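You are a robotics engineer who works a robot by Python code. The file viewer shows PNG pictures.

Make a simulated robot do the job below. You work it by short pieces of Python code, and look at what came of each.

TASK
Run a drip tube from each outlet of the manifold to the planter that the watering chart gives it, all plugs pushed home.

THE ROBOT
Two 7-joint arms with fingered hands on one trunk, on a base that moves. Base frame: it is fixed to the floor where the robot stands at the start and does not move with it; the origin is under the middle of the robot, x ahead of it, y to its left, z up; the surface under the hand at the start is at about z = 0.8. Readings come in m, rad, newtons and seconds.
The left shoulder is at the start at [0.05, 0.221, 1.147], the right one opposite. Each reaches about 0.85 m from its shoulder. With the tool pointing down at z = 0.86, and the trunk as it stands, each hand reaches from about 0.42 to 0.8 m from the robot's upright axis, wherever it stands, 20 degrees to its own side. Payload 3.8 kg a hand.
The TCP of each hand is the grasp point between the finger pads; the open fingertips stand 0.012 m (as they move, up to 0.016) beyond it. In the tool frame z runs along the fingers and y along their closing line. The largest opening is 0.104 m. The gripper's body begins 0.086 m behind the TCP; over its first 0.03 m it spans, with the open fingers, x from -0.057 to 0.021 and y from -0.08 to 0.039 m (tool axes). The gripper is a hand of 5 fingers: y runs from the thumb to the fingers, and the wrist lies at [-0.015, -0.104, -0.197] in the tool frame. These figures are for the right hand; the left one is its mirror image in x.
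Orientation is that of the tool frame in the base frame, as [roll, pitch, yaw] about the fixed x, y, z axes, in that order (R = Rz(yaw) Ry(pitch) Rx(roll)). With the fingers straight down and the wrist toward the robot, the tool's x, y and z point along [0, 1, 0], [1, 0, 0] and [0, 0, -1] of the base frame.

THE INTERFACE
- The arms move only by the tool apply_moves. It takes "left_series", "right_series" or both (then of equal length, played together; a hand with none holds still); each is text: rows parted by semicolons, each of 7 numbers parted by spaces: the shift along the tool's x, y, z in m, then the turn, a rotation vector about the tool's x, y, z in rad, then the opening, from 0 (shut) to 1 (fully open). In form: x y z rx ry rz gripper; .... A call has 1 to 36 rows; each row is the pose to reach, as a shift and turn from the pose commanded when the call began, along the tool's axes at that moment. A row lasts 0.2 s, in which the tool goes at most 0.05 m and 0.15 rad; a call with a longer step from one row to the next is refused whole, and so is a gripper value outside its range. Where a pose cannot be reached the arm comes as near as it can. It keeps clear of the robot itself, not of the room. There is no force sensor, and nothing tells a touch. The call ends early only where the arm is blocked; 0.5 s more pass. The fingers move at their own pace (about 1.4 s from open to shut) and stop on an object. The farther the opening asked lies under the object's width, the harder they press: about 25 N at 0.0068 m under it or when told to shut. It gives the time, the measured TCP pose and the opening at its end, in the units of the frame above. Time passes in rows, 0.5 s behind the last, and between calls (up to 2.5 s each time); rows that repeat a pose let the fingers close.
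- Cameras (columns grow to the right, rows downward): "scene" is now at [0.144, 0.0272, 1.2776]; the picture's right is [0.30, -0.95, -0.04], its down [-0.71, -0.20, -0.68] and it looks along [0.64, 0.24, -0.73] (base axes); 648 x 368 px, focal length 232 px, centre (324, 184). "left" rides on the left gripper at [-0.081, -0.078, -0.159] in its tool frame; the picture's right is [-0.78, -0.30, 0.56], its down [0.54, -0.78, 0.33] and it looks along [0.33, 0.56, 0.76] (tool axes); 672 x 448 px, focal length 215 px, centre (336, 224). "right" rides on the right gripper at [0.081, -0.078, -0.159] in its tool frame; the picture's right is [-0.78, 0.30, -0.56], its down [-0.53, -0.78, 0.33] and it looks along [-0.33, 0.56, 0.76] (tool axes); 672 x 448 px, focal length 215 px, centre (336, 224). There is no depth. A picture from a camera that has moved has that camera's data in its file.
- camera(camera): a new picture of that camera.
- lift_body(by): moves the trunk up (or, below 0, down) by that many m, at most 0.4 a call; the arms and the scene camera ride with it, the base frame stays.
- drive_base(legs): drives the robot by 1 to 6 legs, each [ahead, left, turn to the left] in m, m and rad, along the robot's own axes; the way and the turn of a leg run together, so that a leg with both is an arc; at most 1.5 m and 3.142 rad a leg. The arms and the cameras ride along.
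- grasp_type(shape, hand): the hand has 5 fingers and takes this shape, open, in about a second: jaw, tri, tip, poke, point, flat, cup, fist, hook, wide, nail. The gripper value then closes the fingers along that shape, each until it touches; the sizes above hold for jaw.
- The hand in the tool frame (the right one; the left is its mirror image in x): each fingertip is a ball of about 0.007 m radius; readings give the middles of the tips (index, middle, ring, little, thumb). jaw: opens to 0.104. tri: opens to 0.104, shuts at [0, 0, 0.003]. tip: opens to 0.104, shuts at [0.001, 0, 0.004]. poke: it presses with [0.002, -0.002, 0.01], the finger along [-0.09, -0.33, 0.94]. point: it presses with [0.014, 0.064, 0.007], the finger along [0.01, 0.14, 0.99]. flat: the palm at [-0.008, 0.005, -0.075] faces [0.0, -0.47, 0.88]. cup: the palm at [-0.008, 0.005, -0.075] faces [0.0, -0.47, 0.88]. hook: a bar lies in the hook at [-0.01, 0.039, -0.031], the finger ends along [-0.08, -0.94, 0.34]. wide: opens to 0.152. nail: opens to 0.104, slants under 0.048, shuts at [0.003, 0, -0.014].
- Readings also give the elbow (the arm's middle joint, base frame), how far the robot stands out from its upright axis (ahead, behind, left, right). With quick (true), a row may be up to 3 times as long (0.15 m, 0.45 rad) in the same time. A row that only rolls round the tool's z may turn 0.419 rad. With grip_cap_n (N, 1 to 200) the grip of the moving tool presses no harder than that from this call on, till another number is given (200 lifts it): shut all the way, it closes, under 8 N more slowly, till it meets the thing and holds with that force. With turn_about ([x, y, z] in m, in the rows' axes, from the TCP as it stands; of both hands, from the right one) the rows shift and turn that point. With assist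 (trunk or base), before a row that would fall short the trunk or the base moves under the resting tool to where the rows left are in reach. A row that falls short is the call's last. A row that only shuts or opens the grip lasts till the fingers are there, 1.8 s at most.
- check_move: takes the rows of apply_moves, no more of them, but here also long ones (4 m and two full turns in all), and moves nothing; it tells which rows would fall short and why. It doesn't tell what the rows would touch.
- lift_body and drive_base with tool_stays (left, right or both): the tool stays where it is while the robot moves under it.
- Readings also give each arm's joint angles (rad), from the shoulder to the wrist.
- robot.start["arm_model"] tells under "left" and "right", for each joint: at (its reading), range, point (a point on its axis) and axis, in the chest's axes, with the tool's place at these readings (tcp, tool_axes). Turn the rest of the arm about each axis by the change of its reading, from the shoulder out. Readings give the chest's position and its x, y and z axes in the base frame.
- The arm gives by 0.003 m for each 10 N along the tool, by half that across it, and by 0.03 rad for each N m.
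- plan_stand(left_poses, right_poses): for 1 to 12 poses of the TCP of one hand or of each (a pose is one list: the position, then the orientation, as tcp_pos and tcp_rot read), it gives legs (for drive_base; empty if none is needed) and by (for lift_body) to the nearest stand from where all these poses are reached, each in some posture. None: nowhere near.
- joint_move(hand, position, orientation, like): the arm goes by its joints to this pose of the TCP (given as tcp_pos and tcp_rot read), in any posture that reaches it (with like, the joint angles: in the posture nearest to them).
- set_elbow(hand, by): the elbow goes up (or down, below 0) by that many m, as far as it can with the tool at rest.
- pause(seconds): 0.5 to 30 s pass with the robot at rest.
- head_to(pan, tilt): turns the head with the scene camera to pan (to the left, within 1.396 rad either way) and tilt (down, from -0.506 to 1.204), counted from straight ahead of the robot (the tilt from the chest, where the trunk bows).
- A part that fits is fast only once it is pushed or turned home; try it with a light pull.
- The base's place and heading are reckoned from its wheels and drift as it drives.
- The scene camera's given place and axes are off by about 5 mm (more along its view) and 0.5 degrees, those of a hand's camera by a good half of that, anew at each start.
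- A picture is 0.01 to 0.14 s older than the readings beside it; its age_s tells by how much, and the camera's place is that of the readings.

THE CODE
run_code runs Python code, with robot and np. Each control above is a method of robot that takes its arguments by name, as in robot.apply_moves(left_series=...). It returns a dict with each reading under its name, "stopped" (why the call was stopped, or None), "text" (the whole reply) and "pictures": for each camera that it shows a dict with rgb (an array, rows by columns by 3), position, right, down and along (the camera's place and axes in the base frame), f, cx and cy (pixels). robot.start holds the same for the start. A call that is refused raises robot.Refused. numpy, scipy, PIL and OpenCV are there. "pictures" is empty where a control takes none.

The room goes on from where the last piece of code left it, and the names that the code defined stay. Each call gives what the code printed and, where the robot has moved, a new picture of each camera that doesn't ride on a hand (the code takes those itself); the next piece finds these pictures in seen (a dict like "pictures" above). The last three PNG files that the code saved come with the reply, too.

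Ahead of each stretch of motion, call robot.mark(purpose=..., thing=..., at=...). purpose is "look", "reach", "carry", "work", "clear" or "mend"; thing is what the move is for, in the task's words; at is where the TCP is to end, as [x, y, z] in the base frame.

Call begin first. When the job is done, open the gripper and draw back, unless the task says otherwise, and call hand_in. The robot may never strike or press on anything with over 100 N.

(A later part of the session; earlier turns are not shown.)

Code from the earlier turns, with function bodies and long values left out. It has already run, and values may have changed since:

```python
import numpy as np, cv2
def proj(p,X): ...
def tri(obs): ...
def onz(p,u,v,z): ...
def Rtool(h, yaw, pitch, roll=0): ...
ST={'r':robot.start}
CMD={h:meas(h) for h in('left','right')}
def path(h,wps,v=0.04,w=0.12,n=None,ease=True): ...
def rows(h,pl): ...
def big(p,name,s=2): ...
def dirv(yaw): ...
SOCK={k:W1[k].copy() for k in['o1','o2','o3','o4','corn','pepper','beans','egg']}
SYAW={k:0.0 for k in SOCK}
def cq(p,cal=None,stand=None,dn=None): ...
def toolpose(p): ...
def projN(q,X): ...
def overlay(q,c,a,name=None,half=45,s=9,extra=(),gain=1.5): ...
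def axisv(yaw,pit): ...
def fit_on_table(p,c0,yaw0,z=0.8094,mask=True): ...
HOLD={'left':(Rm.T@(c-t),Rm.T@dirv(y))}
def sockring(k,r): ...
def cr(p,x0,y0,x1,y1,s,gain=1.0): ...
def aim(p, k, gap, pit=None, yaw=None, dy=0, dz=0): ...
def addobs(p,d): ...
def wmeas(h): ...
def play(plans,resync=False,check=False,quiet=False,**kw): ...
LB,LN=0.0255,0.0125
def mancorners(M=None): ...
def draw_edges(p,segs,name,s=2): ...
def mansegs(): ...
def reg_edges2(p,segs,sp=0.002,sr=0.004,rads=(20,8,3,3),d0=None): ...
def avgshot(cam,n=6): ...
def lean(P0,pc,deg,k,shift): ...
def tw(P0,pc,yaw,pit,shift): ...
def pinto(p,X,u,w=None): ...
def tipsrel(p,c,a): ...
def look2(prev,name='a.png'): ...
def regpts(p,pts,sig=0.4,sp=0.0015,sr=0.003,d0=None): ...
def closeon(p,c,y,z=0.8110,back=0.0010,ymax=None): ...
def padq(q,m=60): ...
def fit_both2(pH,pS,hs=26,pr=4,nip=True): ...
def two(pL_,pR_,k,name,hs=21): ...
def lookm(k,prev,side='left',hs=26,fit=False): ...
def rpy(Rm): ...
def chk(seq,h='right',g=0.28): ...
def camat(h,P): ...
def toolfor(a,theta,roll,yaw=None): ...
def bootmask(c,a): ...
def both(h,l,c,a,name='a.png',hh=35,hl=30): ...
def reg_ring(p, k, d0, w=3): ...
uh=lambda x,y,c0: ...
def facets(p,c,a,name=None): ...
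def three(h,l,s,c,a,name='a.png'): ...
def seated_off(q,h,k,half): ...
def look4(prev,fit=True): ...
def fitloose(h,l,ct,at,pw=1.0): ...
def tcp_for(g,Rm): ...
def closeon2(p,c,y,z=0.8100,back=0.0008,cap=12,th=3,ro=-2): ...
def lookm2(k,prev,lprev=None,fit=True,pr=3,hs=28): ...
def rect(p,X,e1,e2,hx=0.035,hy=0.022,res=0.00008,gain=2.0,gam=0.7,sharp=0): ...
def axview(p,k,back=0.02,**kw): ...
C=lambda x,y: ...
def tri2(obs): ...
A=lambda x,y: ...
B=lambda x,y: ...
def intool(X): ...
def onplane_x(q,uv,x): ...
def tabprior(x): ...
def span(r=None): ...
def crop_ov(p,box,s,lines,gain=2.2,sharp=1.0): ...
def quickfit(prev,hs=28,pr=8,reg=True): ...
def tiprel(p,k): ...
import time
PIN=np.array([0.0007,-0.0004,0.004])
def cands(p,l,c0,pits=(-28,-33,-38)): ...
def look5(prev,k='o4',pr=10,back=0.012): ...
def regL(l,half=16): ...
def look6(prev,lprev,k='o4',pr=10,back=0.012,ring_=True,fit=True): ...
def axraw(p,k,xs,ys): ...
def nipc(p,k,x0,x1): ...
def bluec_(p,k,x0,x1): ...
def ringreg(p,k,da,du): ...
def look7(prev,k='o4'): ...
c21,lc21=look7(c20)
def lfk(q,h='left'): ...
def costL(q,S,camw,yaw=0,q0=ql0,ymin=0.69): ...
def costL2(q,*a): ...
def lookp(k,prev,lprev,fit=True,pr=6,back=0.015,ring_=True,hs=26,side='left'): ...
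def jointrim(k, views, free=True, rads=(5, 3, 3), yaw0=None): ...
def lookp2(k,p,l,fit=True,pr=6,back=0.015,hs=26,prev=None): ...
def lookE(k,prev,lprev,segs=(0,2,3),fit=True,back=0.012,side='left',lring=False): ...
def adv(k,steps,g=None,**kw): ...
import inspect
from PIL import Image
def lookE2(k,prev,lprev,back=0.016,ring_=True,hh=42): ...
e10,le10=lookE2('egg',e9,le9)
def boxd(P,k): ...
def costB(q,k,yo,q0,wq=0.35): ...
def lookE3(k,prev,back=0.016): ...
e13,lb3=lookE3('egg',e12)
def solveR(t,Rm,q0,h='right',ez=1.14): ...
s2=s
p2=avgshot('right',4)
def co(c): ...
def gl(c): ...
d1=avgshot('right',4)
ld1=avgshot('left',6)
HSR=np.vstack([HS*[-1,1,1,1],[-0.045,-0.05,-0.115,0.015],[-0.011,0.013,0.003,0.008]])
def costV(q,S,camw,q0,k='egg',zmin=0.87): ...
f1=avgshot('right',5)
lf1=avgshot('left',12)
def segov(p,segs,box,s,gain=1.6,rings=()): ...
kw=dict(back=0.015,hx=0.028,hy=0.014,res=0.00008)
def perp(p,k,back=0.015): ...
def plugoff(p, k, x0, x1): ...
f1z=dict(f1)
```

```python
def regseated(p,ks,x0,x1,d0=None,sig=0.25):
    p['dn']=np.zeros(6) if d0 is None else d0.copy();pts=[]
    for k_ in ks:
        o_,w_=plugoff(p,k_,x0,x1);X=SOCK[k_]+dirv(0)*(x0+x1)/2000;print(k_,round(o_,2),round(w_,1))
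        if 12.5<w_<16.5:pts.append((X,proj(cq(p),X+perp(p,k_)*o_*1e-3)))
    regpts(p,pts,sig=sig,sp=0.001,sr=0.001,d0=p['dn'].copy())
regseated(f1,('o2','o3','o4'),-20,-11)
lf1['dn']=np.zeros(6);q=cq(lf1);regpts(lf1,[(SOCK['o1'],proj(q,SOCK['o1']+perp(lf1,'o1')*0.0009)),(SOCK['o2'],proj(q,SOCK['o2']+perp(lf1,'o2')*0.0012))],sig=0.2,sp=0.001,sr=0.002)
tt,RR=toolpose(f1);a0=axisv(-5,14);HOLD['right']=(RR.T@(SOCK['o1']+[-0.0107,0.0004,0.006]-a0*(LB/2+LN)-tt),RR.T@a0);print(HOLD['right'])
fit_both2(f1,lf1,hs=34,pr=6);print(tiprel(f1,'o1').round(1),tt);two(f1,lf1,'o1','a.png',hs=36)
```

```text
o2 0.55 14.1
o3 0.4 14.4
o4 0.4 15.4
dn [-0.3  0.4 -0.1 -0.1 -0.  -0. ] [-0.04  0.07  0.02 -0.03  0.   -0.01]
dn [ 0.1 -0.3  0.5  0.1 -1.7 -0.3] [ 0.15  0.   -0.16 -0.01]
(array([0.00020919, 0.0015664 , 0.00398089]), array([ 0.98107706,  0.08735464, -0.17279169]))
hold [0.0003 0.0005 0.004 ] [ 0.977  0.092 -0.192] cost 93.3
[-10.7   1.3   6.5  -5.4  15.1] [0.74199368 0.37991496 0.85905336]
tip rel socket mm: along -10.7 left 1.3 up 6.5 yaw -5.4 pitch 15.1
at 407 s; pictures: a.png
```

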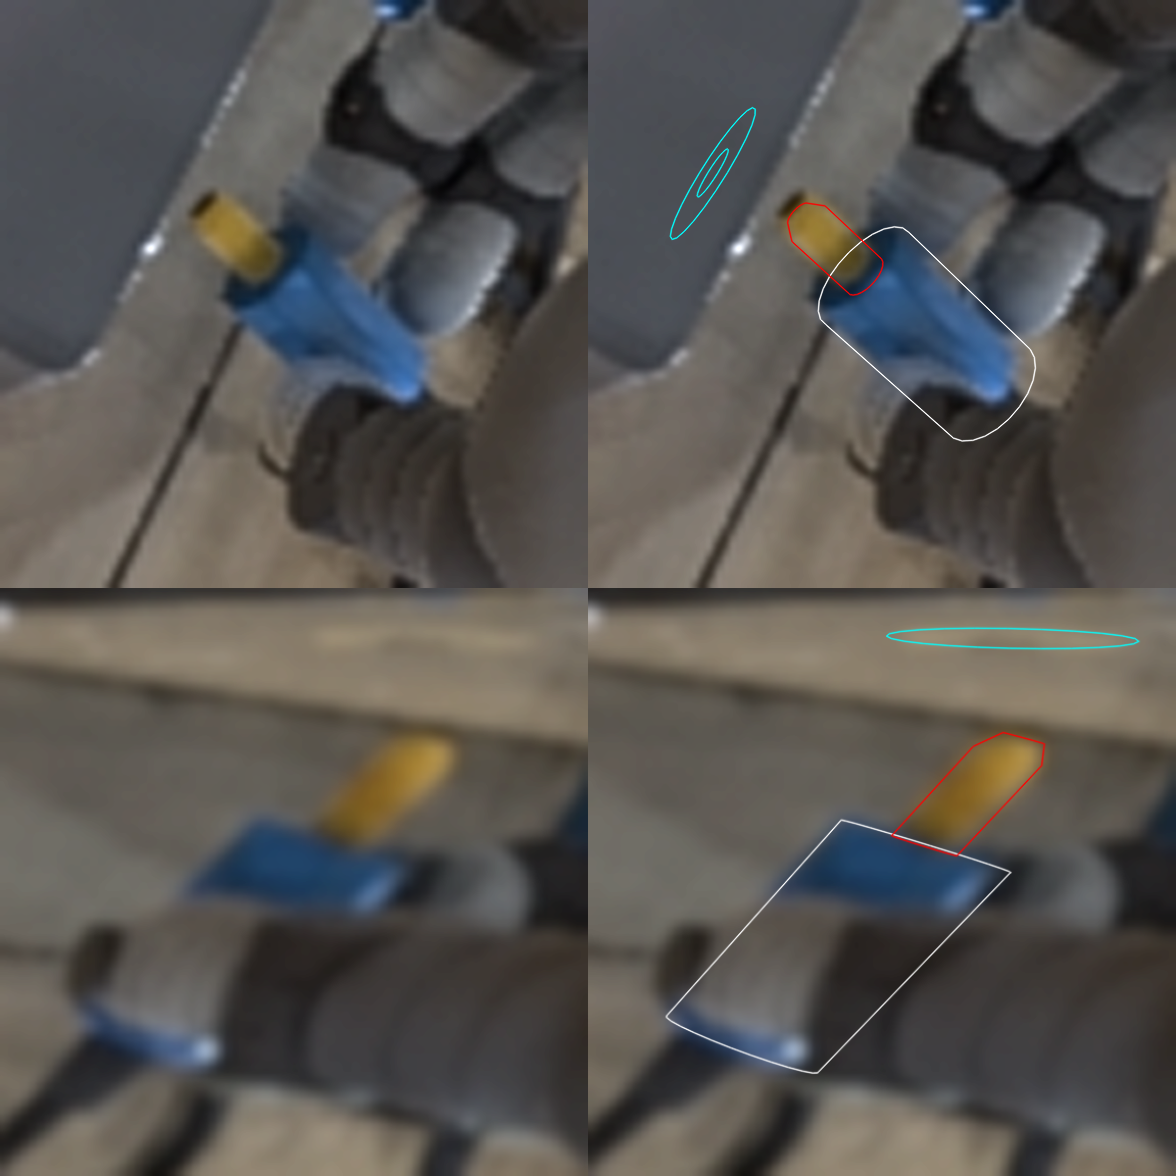

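```python
T1=aim(f1,'o1',0.003,pit=12,yaw=0,dy=0.0004,dz=-0.0003)
tt,RR=toolpose(f1);t,Rm=CMD['right'];t1=t+(T1[0]-tt);R1=T1[1]@RR.T@Rm
print((t1-t)*1000,'cam x',(T1[0]+T1[1]@HSR[13,:3])[0])
robot.mark(purpose='work',thing='plug into outlet 1',at=(t1+[0.012,0,0.005]).tolist())
play({'right':path('right',[(t1,R1)],v=0.004,w=0.04)})
time.sleep(3)
def lookO(prev,lprev,k='o1',fit=False,back=0.012):
    p=avgshot('right',2);p=avgshot('right',5);l=avgshot('left',12);l['dn']=lprev['dn'].copy();regseated(p,('o2','o3','o4'),-24,-17,d0=prev['dn'])
    if fit:fit_both2(p,l,hs=34,pr=6)
    print('fit',tiprel(p,k).round(1),'span',round(span(),4),'tcp',toolpose(p)[0].round(4))
    Image.fromarray(np.hstack([cr(x,290,228,360,288,10,1.7) for x in (prev,p)])).save('c.png')
    Image.fromarray(np.vstack([axview(l,k,back=back,sharp=1.0,gain=1.8,hx=0.032,hy=0.016,res=0.00005),axview(p,k,back=back,gain=1.5,hx=0.032,hy=0.016,res=0.00005)])).save('b.png');return p,l
f2,lf2=lookO(f1,lf1)
```

```text
[ 7.51959932 -3.16700328 -5.5036129 ] cam x 0.8184568971809392
right 5 rows; err mm [ 0.5 -0.9 -0.7] deg [-0.07  0.05 -0.18]
right t 409.0 stopped None pos [0.7502 0.3779 0.8523] gap 0.011 elbow [0.4246, 0.3368, 1.1387] q [1.733, 0.295, -1.97, 0.817, -1.792, 1.497, -1.101]
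   tips [[0.008, 0.0143, 0.0045], [-0.009, 0.0109, 0.003], [-0.0249, -0.0059, -0.0619], [-0.0359, -0.0072, -0.0676], [-0.0001, -0.0129, 0.0024]] chest [0.0959, 0.6149, 1.1504] base [0.0854, 0.6169, 0.006]
o2 -0.3 13.0
o3 -0.4 14.2
o4 -0.4 15.2
dn [-0.1  0.2 -0.3  0.   0.   0. ] [-0.03  0.02  0.03 -0.03  0.02 -0.01]
fit [-4.3 -0.4 -0.9 -0.1 12.3] span 0.0272 tcp [0.7483 0.376  0.8528]
left perp [-0.    -0.538  0.843]
right perp [-0.    -0.919  0.395]
at 410 s; pictures: scene, c.png, b.png
```

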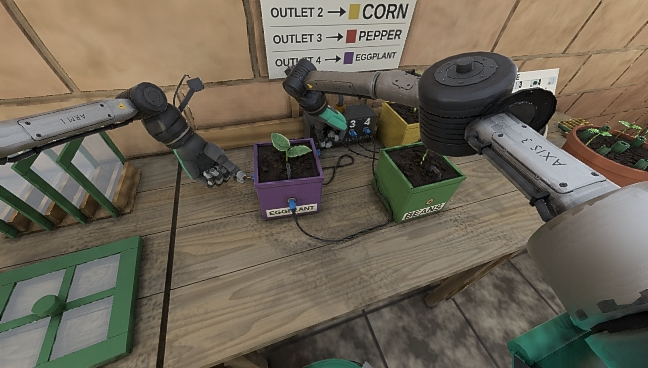

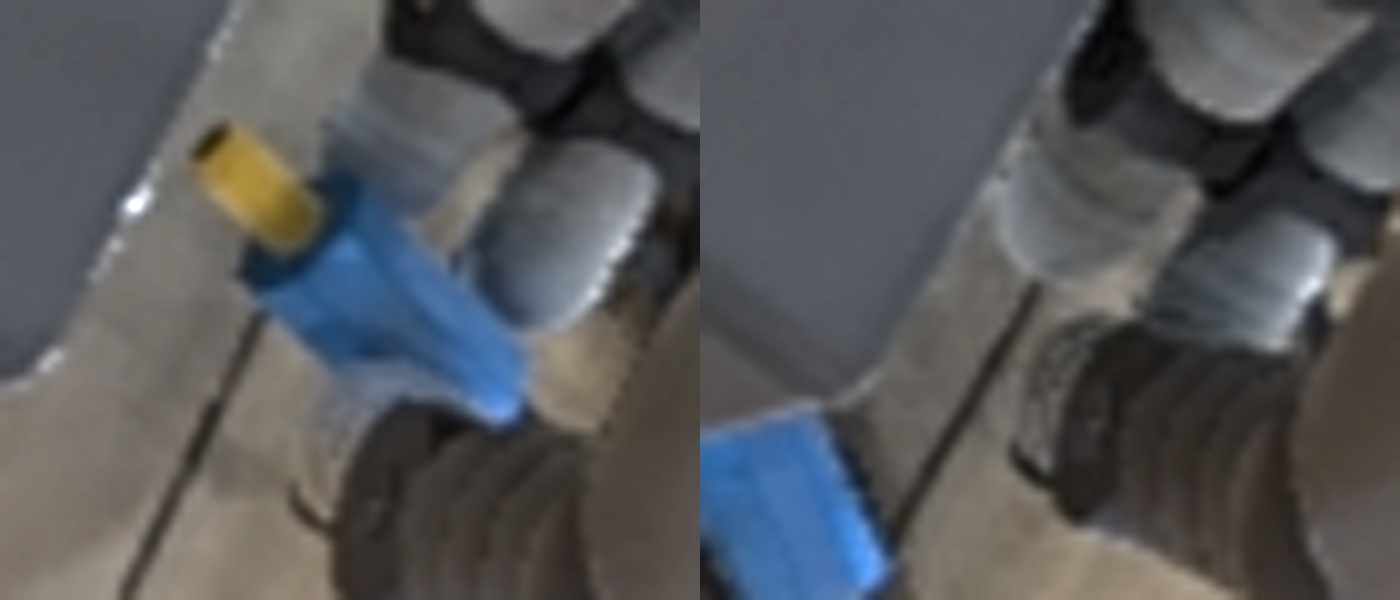

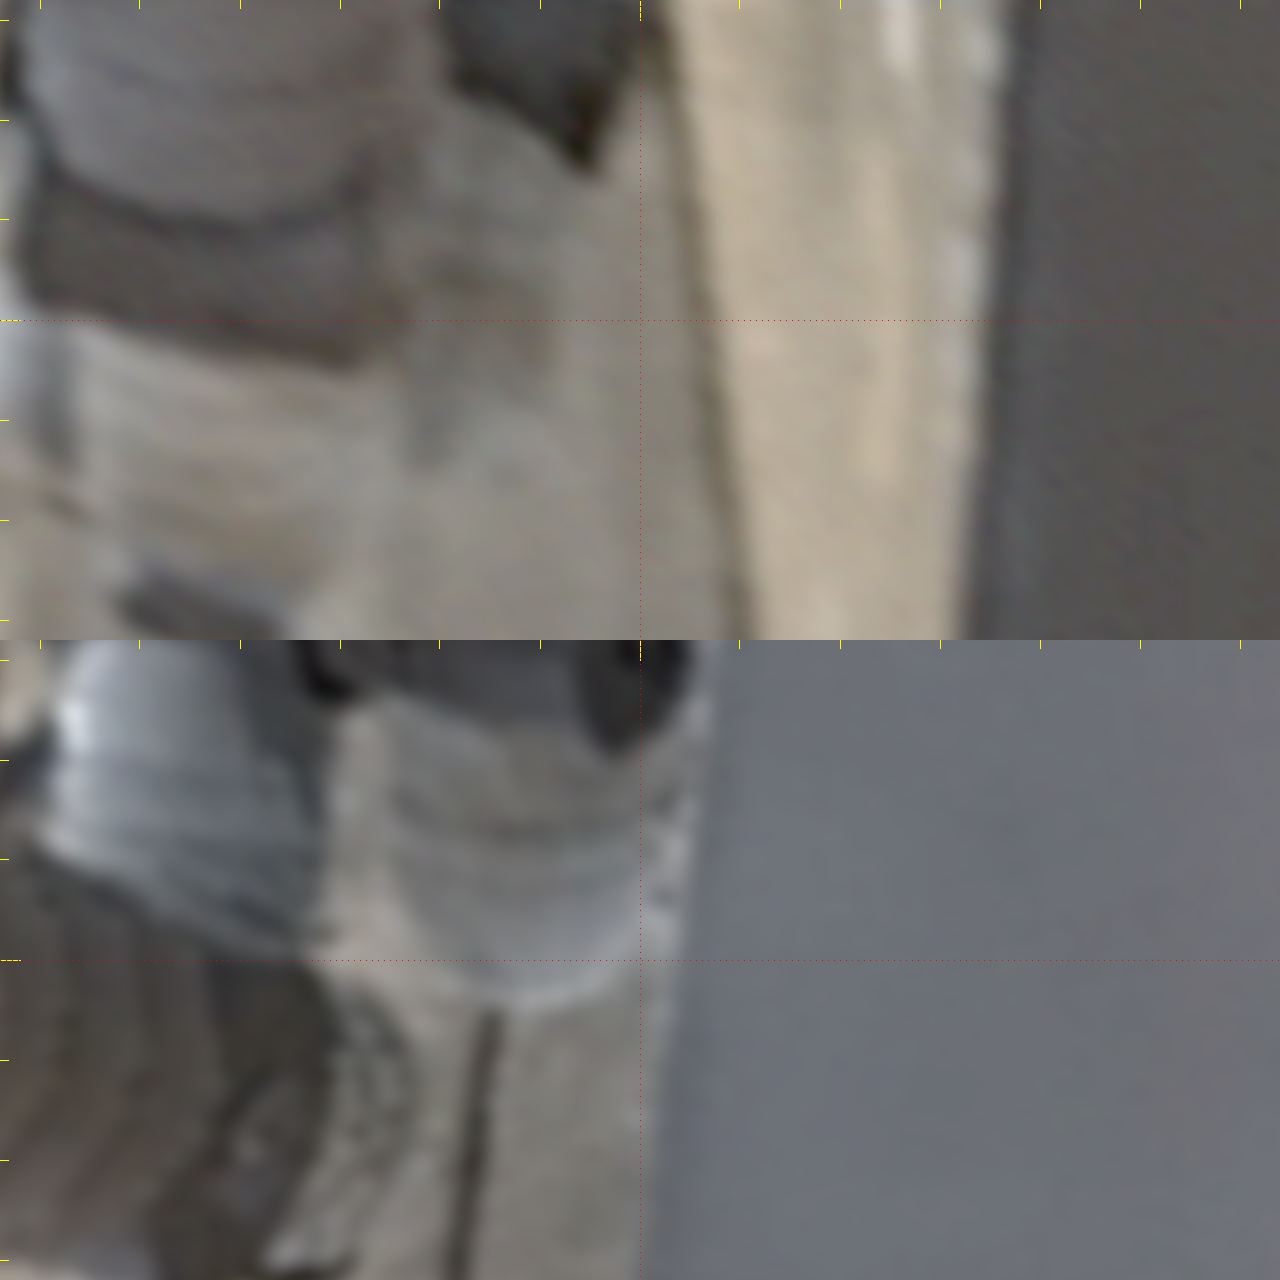

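```python
time.sleep(2)
f3=avgshot('right',4);f3['dn']=f2['dn'].copy();lf3=avgshot('left',8);lf3['dn']=lf2['dn'].copy();s=avgshot('scene',6)
big(f3,'a.png');big(lf3,'b.png');Image.fromarray(cr(s,230,80,430,250,6,1.3)).save('c.png');print(f3['st']['right_fingertips'],f3['st']['right_finger_gap'])
```

```text
[[0.008, 0.0143, 0.0045], [-0.009, 0.0109, 0.003], [-0.0249, -0.0059, -0.0619], [-0.0359, -0.0072, -0.0676], [-0.0001, -0.0129, 0.0024]] 0.011
at 410 s; pictures: a.png, b.png, c.png
```

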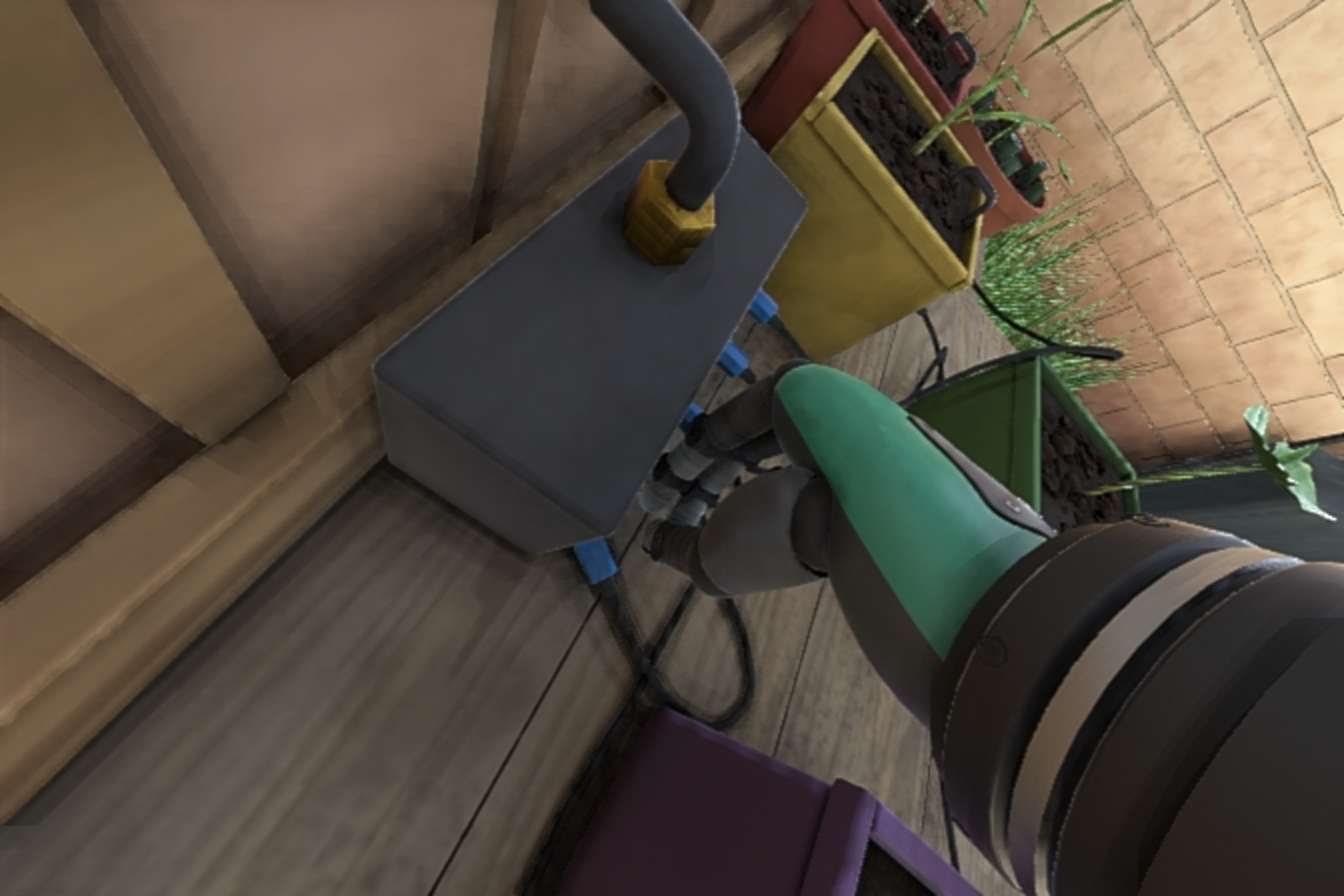

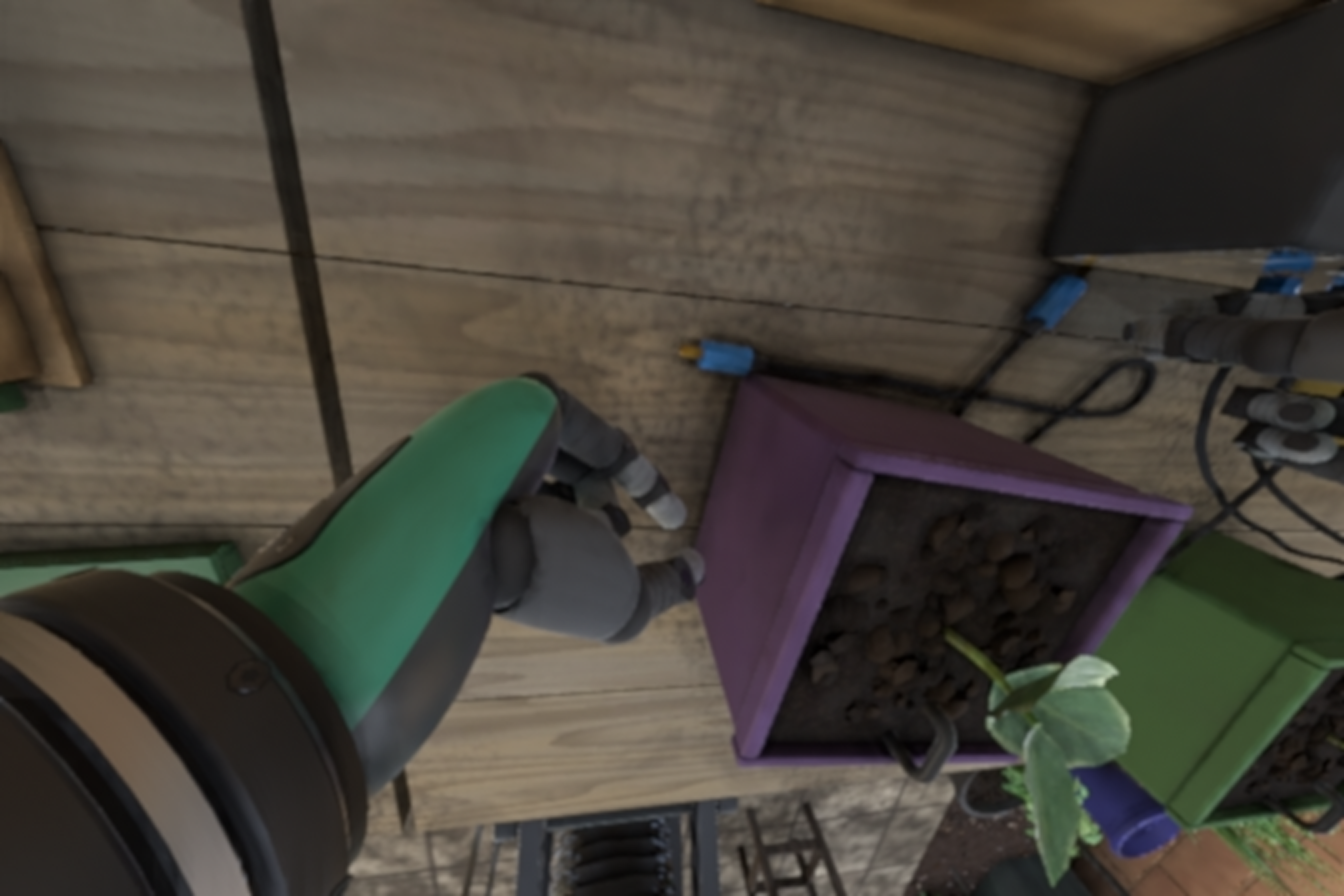

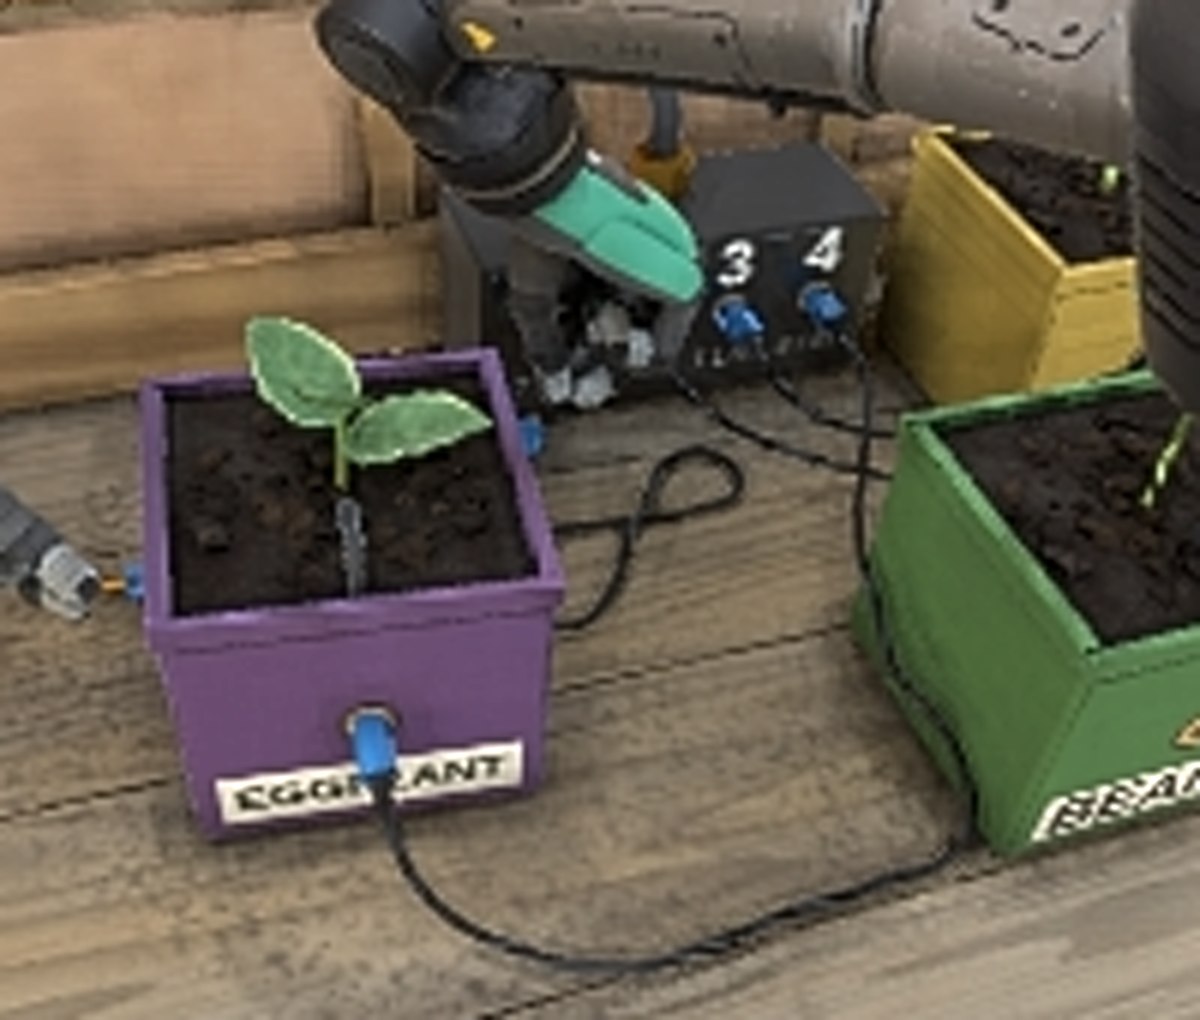

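```python
q=cq(lf3)
print('D2 left',onz(q,1057/2,302/2,0.8082),'D1',onz(q,726/2,357/2,0.8082),onz(q,680/2,352/2,0.8082))
cl,yl,_=fit_on_table(lf3,onz(q,1057/2,302/2,0.8082),-30,z=0.8082);print(cl,yl)
c1,y1,_=fit_on_table(lf3,onz(q,726/2,357/2,0.8082),85,z=0.8082);print(c1,y1)
print('tube L',[onz(q,u/2,v/2,0.8035)[:2].round(3).tolist() for u,v in [(800,372),(950,395),(1065,412),(1130,405),(1150,372),(1120,367),(1030,440),(965,400),(1020,335)]])
q=cq(f3);print('tube R',[onz(q,u/2,v/2,0.8035)[:2].round(3).tolist() for u,v in [(608,600),(645,668),(715,725),(750,680),(730,605),(690,590),(540,870)]],'plug rear',onz(q,604/2,580/2,0.8082))
print('egg base corners',onz(q,668/2,708/2,0.801),onz(cq(lf3),748/2,376/2,0.801))
Image.fromarray(np.vstack([cv2.resize(overlay(cq(p_),cl,dirv(yl),half=36,s=8,gain=1.8),(1152,576)) for p_ in (f3,lf3)])).save('a.png')
```

```text
D2 left [0.75584418 0.39474337 0.8082    ] D1 [0.70927842 0.58675768 0.8082    ] [0.7099237  0.61196599 0.8082    ]
[0.75714374 0.39411643 0.8082    ] -25.88877956751523
[0.70854774 0.58674916 0.8082    ] 85.11388053317958
tube L [[0.704, 0.541], [0.697, 0.439], [0.691, 0.35], [0.699, 0.3], [0.721, 0.297], [0.723, 0.323], [0.67, 0.368], [0.694, 0.428], [0.736, 0.406]]
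tube R [[0.736, 0.409], [0.701, 0.426], [0.648, 0.432], [0.636, 0.402], [0.667, 0.373], [0.696, 0.38], [0.705, 0.511]] plug rear [0.7450537  0.40286089 0.8082    ]
egg base corners [0.67745958 0.43629259 0.801     ] [0.69864225 0.57013513 0.801     ]
at 410 s; pictures: a.png
```

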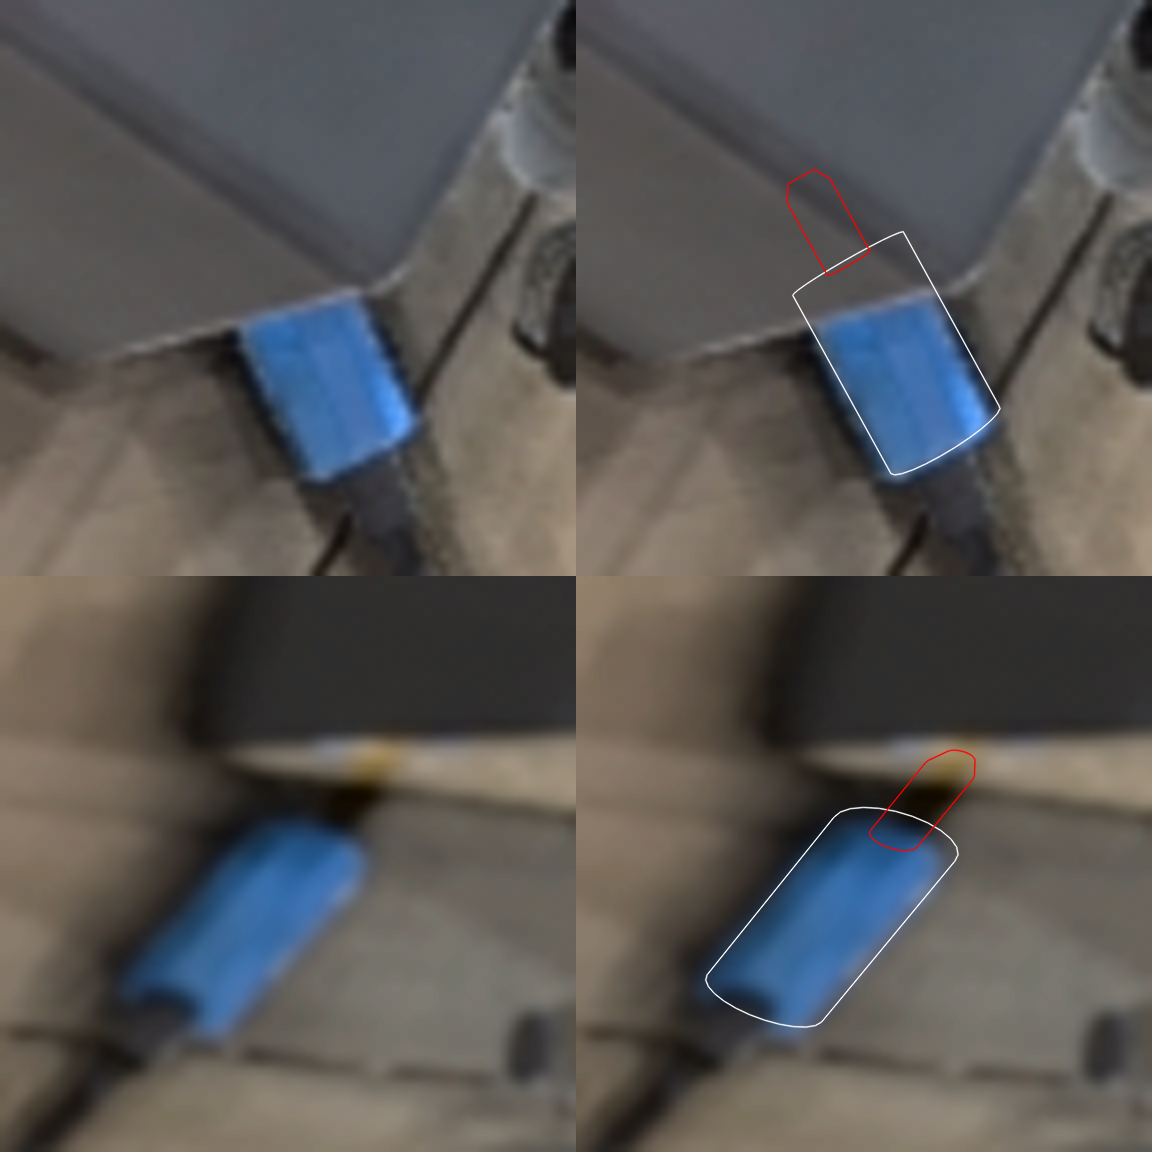

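```python
def boxg(P,lo,hi):
    c=(np.array(lo)+hi)/2;d=abs(P-c)-(np.array(hi)-lo)/2;return np.linalg.norm(np.maximum(d,0),axis=1)+np.minimum(d.max(1),0)
def handR(g,shape='tip'):
    w=g*0.052
    H=[[0.0005,0.008+w,0.0035,0.0075],[0,-0.008-w,0.003,0.0075],[0.006,0.022+w*0.8,-0.018,0.009],[0.01,0.035+w*0.4,-0.04,0.01],[0.013,0.03,-0.082,0.012],[0.012,0.036,-0.06,0.011],
       [0,-0.018-w*0.9,-0.018,0.01],[0,-0.031-w*0.6,-0.04,0.014],[0,-0.04-w*0.3,-0.065,0.019],[-0.01,0.015,-0.04,0.011],[-0.025,0.012,-0.048,0.011],[-0.04,0.005,-0.054,0.011],[-0.046,0.022,-0.075,0.012],
       [-0.045,-0.05,-0.118,0.014],[0.002,-0.06,-0.11,0.02],[-0.02,-0.06,-0.125,0.024],[-0.015,-0.075,-0.15,0.04],[-0.015,-0.104,-0.197,0.05],[0.087,-0.088,-0.172,0.024]]
    if shape=='tri':H[0][0]=0.008;H+=[[-0.009,0.008+w,0.0035,0.0075],[-0.01,0.022+w*0.8,-0.018,0.009]]
    return np.array(H)
def clear(t,Rm,H,ks=('egg','beans')):
    P=t+H[:,:3]@Rm.T;o={k:boxd(P,k)-H[:,3] for k in ks}
    o['man']=boxg(P,[0.778,0.192,0.7],[0.857,0.41,0.899])-H[:,3];o['o2']=boxg(P,[0.72,0.319,0.845],[0.778,0.334,0.863])-H[:,3];o['wall']=0.86-P[:,0]-H[:,3]
    return {k:(round(float(v.min()*1000)),int(v.argmin())) for k,v in o.items()}
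cD=np.array([0.756,0.3955,0.8082]);H=handR(0.2)
for yw in (-26,-15,-5):
    for pt in (5,12,20):
        for ro in (-12,0):
            Rg=Rtool('right',yw,pt,ro);t_=cD-dirv(-26)*0.003-Rg@PIN;o=clear(t_,Rg,H);o.pop('beans');print(yw,pt,ro,o)
```

```text
-26 5 -12 {'egg': (14, 12), 'man': (10, 1), 'o2': (24, 3), 'wall': (-35, 18)}
-26 5 0 {'egg': (21, 13), 'man': (10, 6), 'o2': (15, 3), 'wall': (-19, 18)}
-26 12 -12 {'egg': (7, 12), 'man': (10, 1), 'o2': (26, 3), 'wall': (-15, 18)}
-26 12 0 {'egg': (8, 13), 'man': (10, 1), 'o2': (17, 3), 'wall': (1, 18)}
-26 20 -12 {'egg': (1, 13), 'man': (11, 1), 'o2': (29, 3), 'wall': (9, 18)}
-26 20 0 {'egg': (-5, 13), 'man': (11, 1), 'o2': (20, 3), 'wall': (26, 18)}
-15 5 -12 {'egg': (13, 13), 'man': (11, 4), 'o2': (23, 3), 'wall': (-18, 18)}
-15 5 0 {'egg': (10, 13), 'man': (14, 1), 'o2': (13, 3), 'wall': (-8, 18)}
-15 12 -12 {'egg': (-1, 13), 'man': (14, 1), 'o2': (24, 3), 'wall': (4, 18)}
-15 12 0 {'egg': (-4, 13), 'man': (14, 1), 'o2': (15, 3), 'wall': (14, 18)}
-15 20 -12 {'egg': (-19, 16), 'man': (14, 1), 'o2': (26, 3), 'wall': (30, 18)}
-15 20 0 {'egg': (-19, 13), 'man': (14, 1), 'o2': (16, 3), 'wall': (40, 18)}
-5 5 -12 {'egg': (0, 13), 'man': (9, 4), 'o2': (23, 3), 'wall': (2, 18)}
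-5 5 0 {'egg': (0, 13), 'man': (11, 4), 'o2': (13, 3), 'wall': (5, 18)}
-5 12 -12 {'egg': (-15, 16), 'man': (17, 1), 'o2': (24, 3), 'wall': (24, 18)}
-5 12 0 {'egg': (-14, 13), 'man': (17, 1), 'o2': (13, 3), 'wall': (27, 18)}
-5 20 -12 {'egg': (-35, 16), 'man': (17, 1), 'o2': (24, 3), 'wall': (51, 18)}
-5 20 0 {'egg': (-28, 13), 'man': (17, 1), 'o2': (14, 3), 'wall': (54, 18)}
at 410 s; pictures: none, as the robot has not moved
```

```python
qs,qp,qe=cq(s2),cq(p2),cq(e10)
def T2(*obs):return tri([(q_,np.array(u)/2) for q_,u in obs])
try:
    print('chart bottom left',T2((qs,(398,180)),(qp,(595,121))))
    print('post top left',T2((qs,(454,178)),(qp,(648,157))),'post top right',T2((qs,(472,176)),(qp,(676,173))))
    print('post bottom',T2((qs,(474,264)),(qp,(597,258))))
    print('ledge top end',T2((qs,(203,305)),(qp,(118,108))),T2((qs,(208,298)),(qp,(127,85))))
except Exception as e:print(e)
import itertools
res=[]
for yw,pt,ro in itertools.product(range(-55,6,5),range(0,36,3),range(-20,21,5)):
    Rg=Rtool('right',yw,pt,ro);t_=cD-dirv(-26)*0.004-Rg@PIN;o=clear(t_,Rg,H,ks=('egg',));res.append((min(o['egg'][0],o['man'][0]+5,o['o2'][0],o['wall'][0]),yw,pt,ro,o))
res.sort(key=lambda x:-x[0])
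for x in res[:14]:print(x)
```

```text
not enough values to unpack (expected 3, got 2)
(11, -40, 12, 10, {'egg': (11, 12), 'man': (7, 6), 'o2': (17, 3), 'wall': (13, 18)})
(10, -35, 12, 10, {'egg': (10, 13), 'man': (9, 1), 'o2': (15, 3), 'wall': (14, 18)})
(10, -35, 15, 5, {'egg': (10, 13), 'man': (9, 1), 'o2': (19, 3), 'wall': (12, 18)})
(9, -45, 9, 20, {'egg': (12, 13), 'man': (4, 8), 'o2': (13, 5), 'wall': (30, 18)})
(9, -45, 12, 15, {'egg': (9, 12), 'man': (5, 7), 'o2': (18, 5), 'wall': (25, 18)})
(9, -40, 9, 15, {'egg': (14, 13), 'man': (4, 8), 'o2': (12, 5), 'wall': (16, 18)})
(9, -40, 9, 20, {'egg': (9, 13), 'man': (6, 8), 'o2': (9, 5), 'wall': (28, 18)})
(9, -40, 12, 15, {'egg': (9, 13), 'man': (7, 7), 'o2': (14, 5), 'wall': (24, 18)})
(9, -40, 15, 10, {'egg': (9, 12), 'man': (8, 1), 'o2': (19, 3), 'wall': (21, 18)})
(9, -35, 9, 15, {'egg': (10, 13), 'man': (6, 8), 'o2': (9, 5), 'wall': (16, 18)})
(8, -45, 12, 20, {'egg': (8, 13), 'man': (6, 7), 'o2': (16, 5), 'wall': (38, 18)})
(7, -50, 9, 20, {'egg': (10, 12), 'man': (2, 8), 'o2': (17, 5), 'wall': (33, 18)})
(7, -45, 9, 15, {'egg': (12, 12), 'man': (2, 8), 'o2': (15, 5), 'wall': (17, 18)})
(7, -35, 6, 15, {'egg': (15, 13), 'man': (3, 8), 'o2': (7, 5), 'wall': (7, 18)})
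at 410 s; pictures: none, as the robot has not moved
```

```python
def T2(*obs):
    X,r=tri([(q_,u[0]/2,u[1]/2) for q_,u in obs]);return X.round(3),[x.tolist() for x in r]
print('chart bottom left',T2((qs,(398,180)),(qp,(595,121))))
print('post top left',T2((qs,(454,178)),(qp,(648,157))),'post top right',T2((qs,(472,176)),(qp,(676,173))))
print('ledge top end',T2((qs,(203,305)),(qp,(118,108))),T2((qs,(208,298)),(qp,(127,85))))
q=cq(lb3);print('ledge foot',onz(q,200/2,312/2,0.801),onz(q,812/2,245/2,0.801),'wall foot',onz(q,175/2,312/2,0.801))
ql3=cq(lb3);qf=cq(f3);print('post foot',T2((ql3,(806,162)),(qf,(205,446))),T2((ql3,(848,155)),(qf,(291,378))))
def camhousing():
    im=ld1['rgb'];return im
Image.fromarray(cr(ld1,520,190,672,310,8,1.6)).save('a.png')
tt,RR=toolpose(d1);q=cq(ld1);print('lens at',proj(q,tt+RR@np.array([0.081,-0.078,-0.159])),'model',proj(q,tt+RR@H[18,:3]),0.024*215/((tt+RR@H[18,:3]-q['position'])@q['along']))
```

```text
chart bottom left (array([0.862, 0.502, 1.004]), [[0.1, 0.5], [0.3, -0.8]])
post top left (array([0.891, 0.441, 0.986]), [[0.1, 1.1], [0.8, -1.6]]) post top right (array([0.876, 0.419, 0.993]), [[0.1, 1.2], [0.9, -1.7]])
ledge top end (array([0.867, 0.772, 0.867]), [[-0.2, 0.2], [0.6, -0.2]]) (array([0.904, 0.782, 0.853]), [[0.3, -0.4], [-0.9, 0.5]])
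ledge foot [0.86059622 0.77221968 0.801     ] [0.85772789 0.40936637 0.801     ] wall foot [0.86214925 0.78482484 0.801     ]
post foot (array([0.875, 0.444, 0.876]), [[0.0, -0.2], [0.4, 0.2]]) (array([0.881, 0.417, 0.864]), [[-0.0, 0.2], [-0.3, -0.2]])
lens at [556.71797109 221.4332631 ] model [565.28818642 234.1369382 ] 25.626221363623987
at 410 s; pictures: a.png
```

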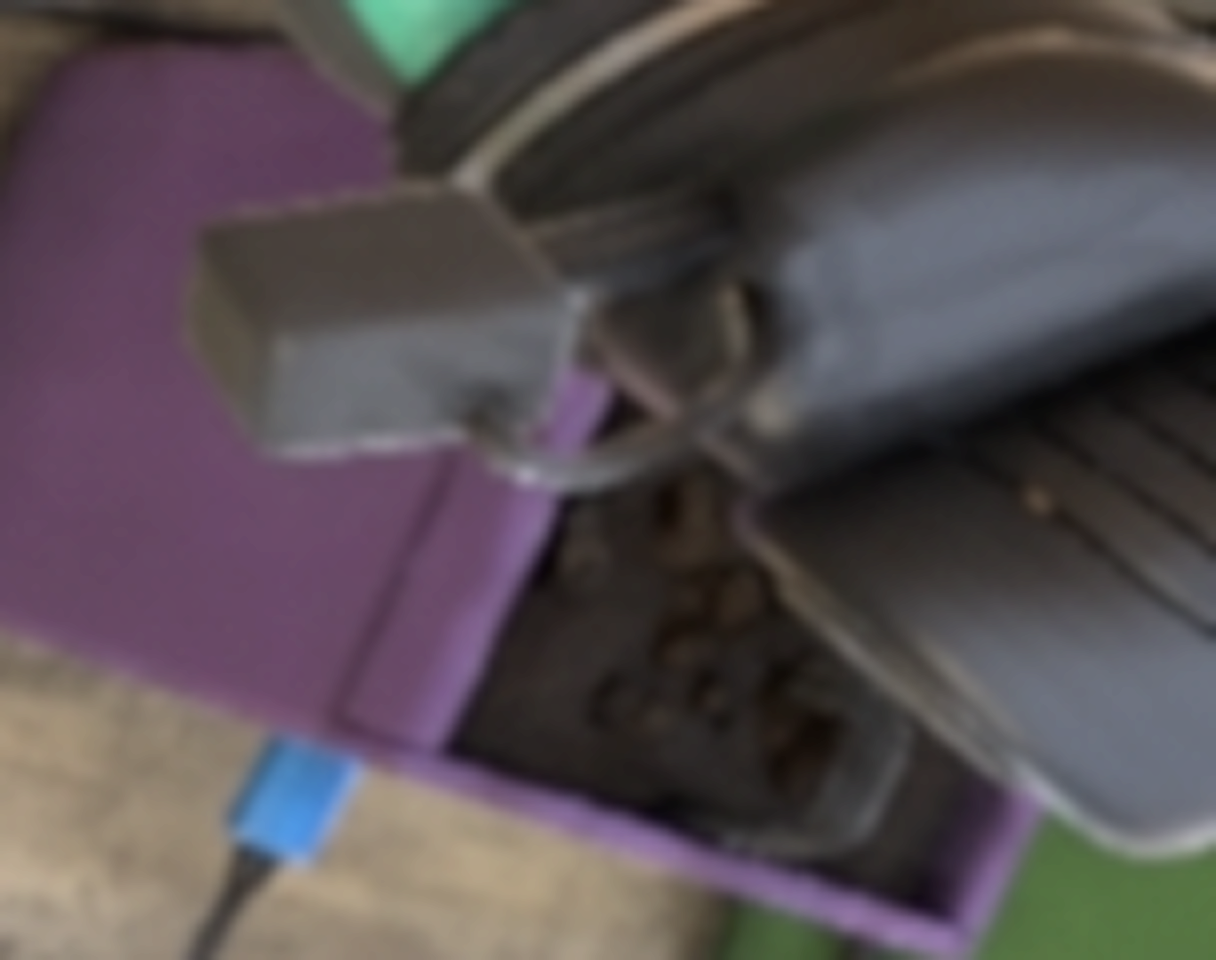

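```python
Rg=Rtool('right',-32,14.5,2);pinD=cD-dirv(-26)*0.003;tg=pinD-Rg@PIN;print(tg,clear(tg,Rg,H))
robot.mark(purpose='mend',thing='fallen plug of the last tube',at=tg.tolist())
t,Rm=CMD['right'];tu=np.array([0.742,0.393,0.895]);Ru=Rtool('right',-24,15,2)
pl=path('right',[(t+[-0.006,0.004,0.015],Rtool('right',-3,7,5),0.2),(tu,Ru,0.5)],v=0.02,w=0.13)
print([min(v[0] for v in clear(p_,R_,handR(g_,'tri')).values()) for p_,R_,g_ in pl],clear(tu,Ru,handR(1.0)))
pl2=[(tu+(tg+[0,0,0.02]-tu)*u,Rg,0.2) for u in (0.3,0.6,1)];print([clear(p_,R_,handR(g_)) for p_,R_,g_ in pl2])
print(robot.check_move(right_series=rows('right',path('right',[(tu,Ru),(tg,Rg)])))['text'][:300])
```

```text
[0.75159934 0.39725653 0.81188111] {'egg': (10, 13), 'beans': (136, 12), 'man': (9, 1), 'o2': (19, 3), 'wall': (6, 18)}
[7, 10, 16, 19, 20, 18, 18] {'egg': (18, 11), 'beans': (116, 2), 'man': (32, 1), 'o2': (19, 0), 'wall': (25, 18)}
[{'egg': (10, 11), 'beans': (130, 12), 'man': (15, 6), 'o2': (36, 2), 'wall': (13, 18)}, {'egg': (11, 11), 'beans': (133, 12), 'man': (12, 1), 'o2': (28, 2), 'wall': (10, 18)}, {'egg': (12, 12), 'beans': (136, 12), 'man': (9, 1), 'o2': (20, 3), 'wall': (6, 18)}]
right hand would fall short: row 9, 10 (row 9: the arm is stretched; short by 0.032 m and 0.035 rad; the last pose is in reach with the trunk moved by -0.15 m; with assist the robot looks for a place from which the rows are in reach)
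right fingertips at the last pose, as now bent (base frame): [[0.7
at 410 s; pictures: scene
```

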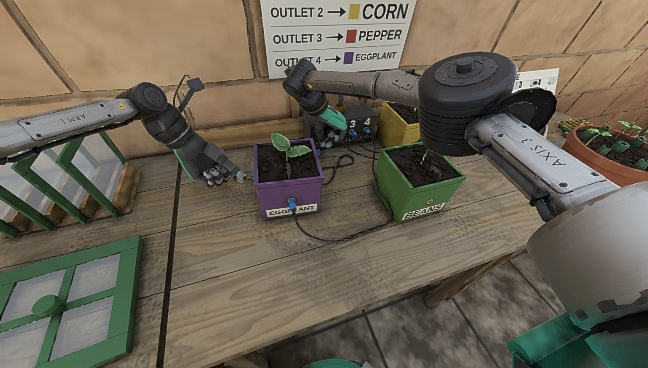

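```python
qr=np.array(ST['r']['right_joint angles']);res=[]
sh=lfk(qr,'right')[2][1];offR=wmeas('right')[0]-lfk(qr,'right')[0]
for yw,pt,ro in itertools.product(range(-35,16,5),range(-3,30,3),range(-10,36,5)):
    Rg=Rtool('right',yw,pt,ro);t_=cD-dirv(-26)*0.004-Rg@PIN;o=clear(t_,Rg,H,ks=('egg',));m=min(o['egg'][0],o['man'][0]+4,o['o2'][0]+2,o['wall'][0]+2)
    if m>=3:
        q_,e,js=solveR(t_,Rg,qr);res.append((m,yw,pt,ro,round(e*1000,1),round(q_[3],2),js[5].round(2).tolist(),o))
res.sort(key=lambda x:(x[4]>0.5,-x[0]))
for x in res[:25]:print(x)
```

```text
(6, -30, 9, 15, np.float64(0.0), np.float64(0.37), [0.74, 0.46, 1.02], {'egg': (6, 13), 'man': (8, 8), 'o2': (7, 5), 'wall': (16, 18)})
(6, 0, 3, 10, np.float64(0.0), np.float64(0.58), [0.73, 0.46, 1.02], {'egg': (6, 13), 'man': (6, 4), 'o2': (5, 5), 'wall': (7, 18)})
(6, 5, 3, 10, np.float64(0.0), np.float64(0.67), [0.72, 0.46, 1.02], {'egg': (7, 13), 'man': (2, 4), 'o2': (6, 5), 'wall': (12, 18)})
(6, 10, 6, 10, np.float64(0.0), np.float64(0.85), [0.7, 0.46, 1.02], {'egg': (7, 13), 'man': (2, 5), 'o2': (7, 5), 'wall': (27, 18)})
(5, -35, 6, 20, np.float64(0.0), np.float64(0.38), [0.74, 0.44, 1.03], {'egg': (11, 13), 'man': (4, 8), 'o2': (3, 5), 'wall': (17, 18)})
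(5, -35, 9, 20, np.float64(0.0), np.float64(0.54), [0.73, 0.45, 1.03], {'egg': (5, 13), 'man': (7, 8), 'o2': (5, 5), 'wall': (26, 18)})
(5, -35, 12, 15, np.float64(0.0), np.float64(0.39), [0.73, 0.47, 1.02], {'egg': (5, 13), 'man': (9, 1), 'o2': (11, 5), 'wall': (24, 18)})
(5, -25, 6, 15, np.float64(0.1), np.float64(0.25), [0.74, 0.46, 1.03], {'egg': (9, 13), 'man': (7, 8), 'o2': (3, 5), 'wall': (7, 18)})
(5, -15, 6, 10, np.float64(0.0), np.float64(0.37), [0.73, 0.47, 1.02], {'egg': (5, 13), 'man': (12, 8), 'o2': (6, 5), 'wall': (4, 18)})
(4, -20, 6, 15, np.float64(0.0), np.float64(0.46), [0.73, 0.46, 1.03], {'egg': (6, 13), 'man': (9, 8), 'o2': (2, 5), 'wall': (8, 18)})
(4, -5, 3, 10, np.float64(0.0), np.float64(0.47), [0.73, 0.47, 1.02], {'egg': (6, 13), 'man': (10, 4), 'o2': (5, 5), 'wall': (2, 18)})
(4, 10, 6, 15, np.float64(0.0), np.float64(0.85), [0.71, 0.44, 1.03], {'egg': (16, 15), 'man': (1, 5), 'o2': (2, 5), 'wall': (24, 18)})
(4, 15, 9, 15, np.float64(0.0), np.float64(0.97), [0.69, 0.43, 1.02], {'egg': (12, 15), 'man': (0, 5), 'o2': (2, 5), 'wall': (37, 18)})
(3, -30, 6, 20, np.float64(0.0), np.float64(0.48), [0.74, 0.44, 1.03], {'egg': (8, 13), 'man': (6, 8), 'o2': (1, 5), 'wall': (16, 18)})
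(3, -25, 9, 15, np.float64(0.0), np.float64(0.52), [0.73, 0.46, 1.02], {'egg': (3, 13), 'man': (10, 8), 'o2': (5, 5), 'wall': (16, 18)})
(3, -15, 6, 15, np.float64(0.0), np.float64(0.56), [0.73, 0.45, 1.03], {'egg': (4, 13), 'man': (11, 8), 'o2': (1, 5), 'wall': (9, 18)})
(3, -5, 3, 5, np.float64(0.0), np.float64(0.27), [0.73, 0.49, 1.02], {'egg': (5, 13), 'man': (9, 4), 'o2': (10, 3), 'wall': (1, 18)})
(3, 5, 0, 0, np.float64(0.0), np.float64(0.37), [0.73, 0.5, 1.01], {'egg': (3, 13), 'man': (-1, 4), 'o2': (15, 3), 'wall': (5, 18)})
(3, 5, 3, 15, np.float64(0.0), np.float64(0.69), [0.72, 0.44, 1.03], {'egg': (16, 13), 'man': (1, 4), 'o2': (1, 5), 'wall': (10, 18)})
(3, 5, 6, 15, np.float64(0.0), np.float64(0.81), [0.71, 0.44, 1.03], {'egg': (13, 13), 'man': (6, 5), 'o2': (1, 5), 'wall': (20, 18)})
(3, 5, 9, 15, np.float64(0.0), np.float64(0.9), [0.7, 0.44, 1.02], {'egg': (10, 15), 'man': (9, 5), 'o2': (1, 5), 'wall': (29, 18)})
(3, 10, 9, 10, np.float64(0.0), np.float64(0.94), [0.69, 0.46, 1.02], {'egg': (3, 15), 'man': (5, 3), 'o2': (6, 5), 'wall': (36, 18)})
(3, 10, 9, 15, np.float64(0.0), np.float64(0.94), [0.7, 0.44, 1.02], {'egg': (11, 15), 'man': (4, 5), 'o2': (1, 5), 'wall': (33, 18)})
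(3, 10, 12, 15, np.float64(0.0), np.float64(1.02), [0.69, 0.44, 1.02], {'egg': (6, 15), 'man': (7, 3), 'o2': (1, 5), 'wall': (43, 18)})
(3, 15, 9, 10, np.float64(0.0), np.float64(0.99), [0.69, 0.45, 1.02], {'egg': (3, 15), 'man': (1, 3), 'o2': (7, 5), 'wall': (42, 18)})
at 410 s; pictures: none, as the robot has not moved
```

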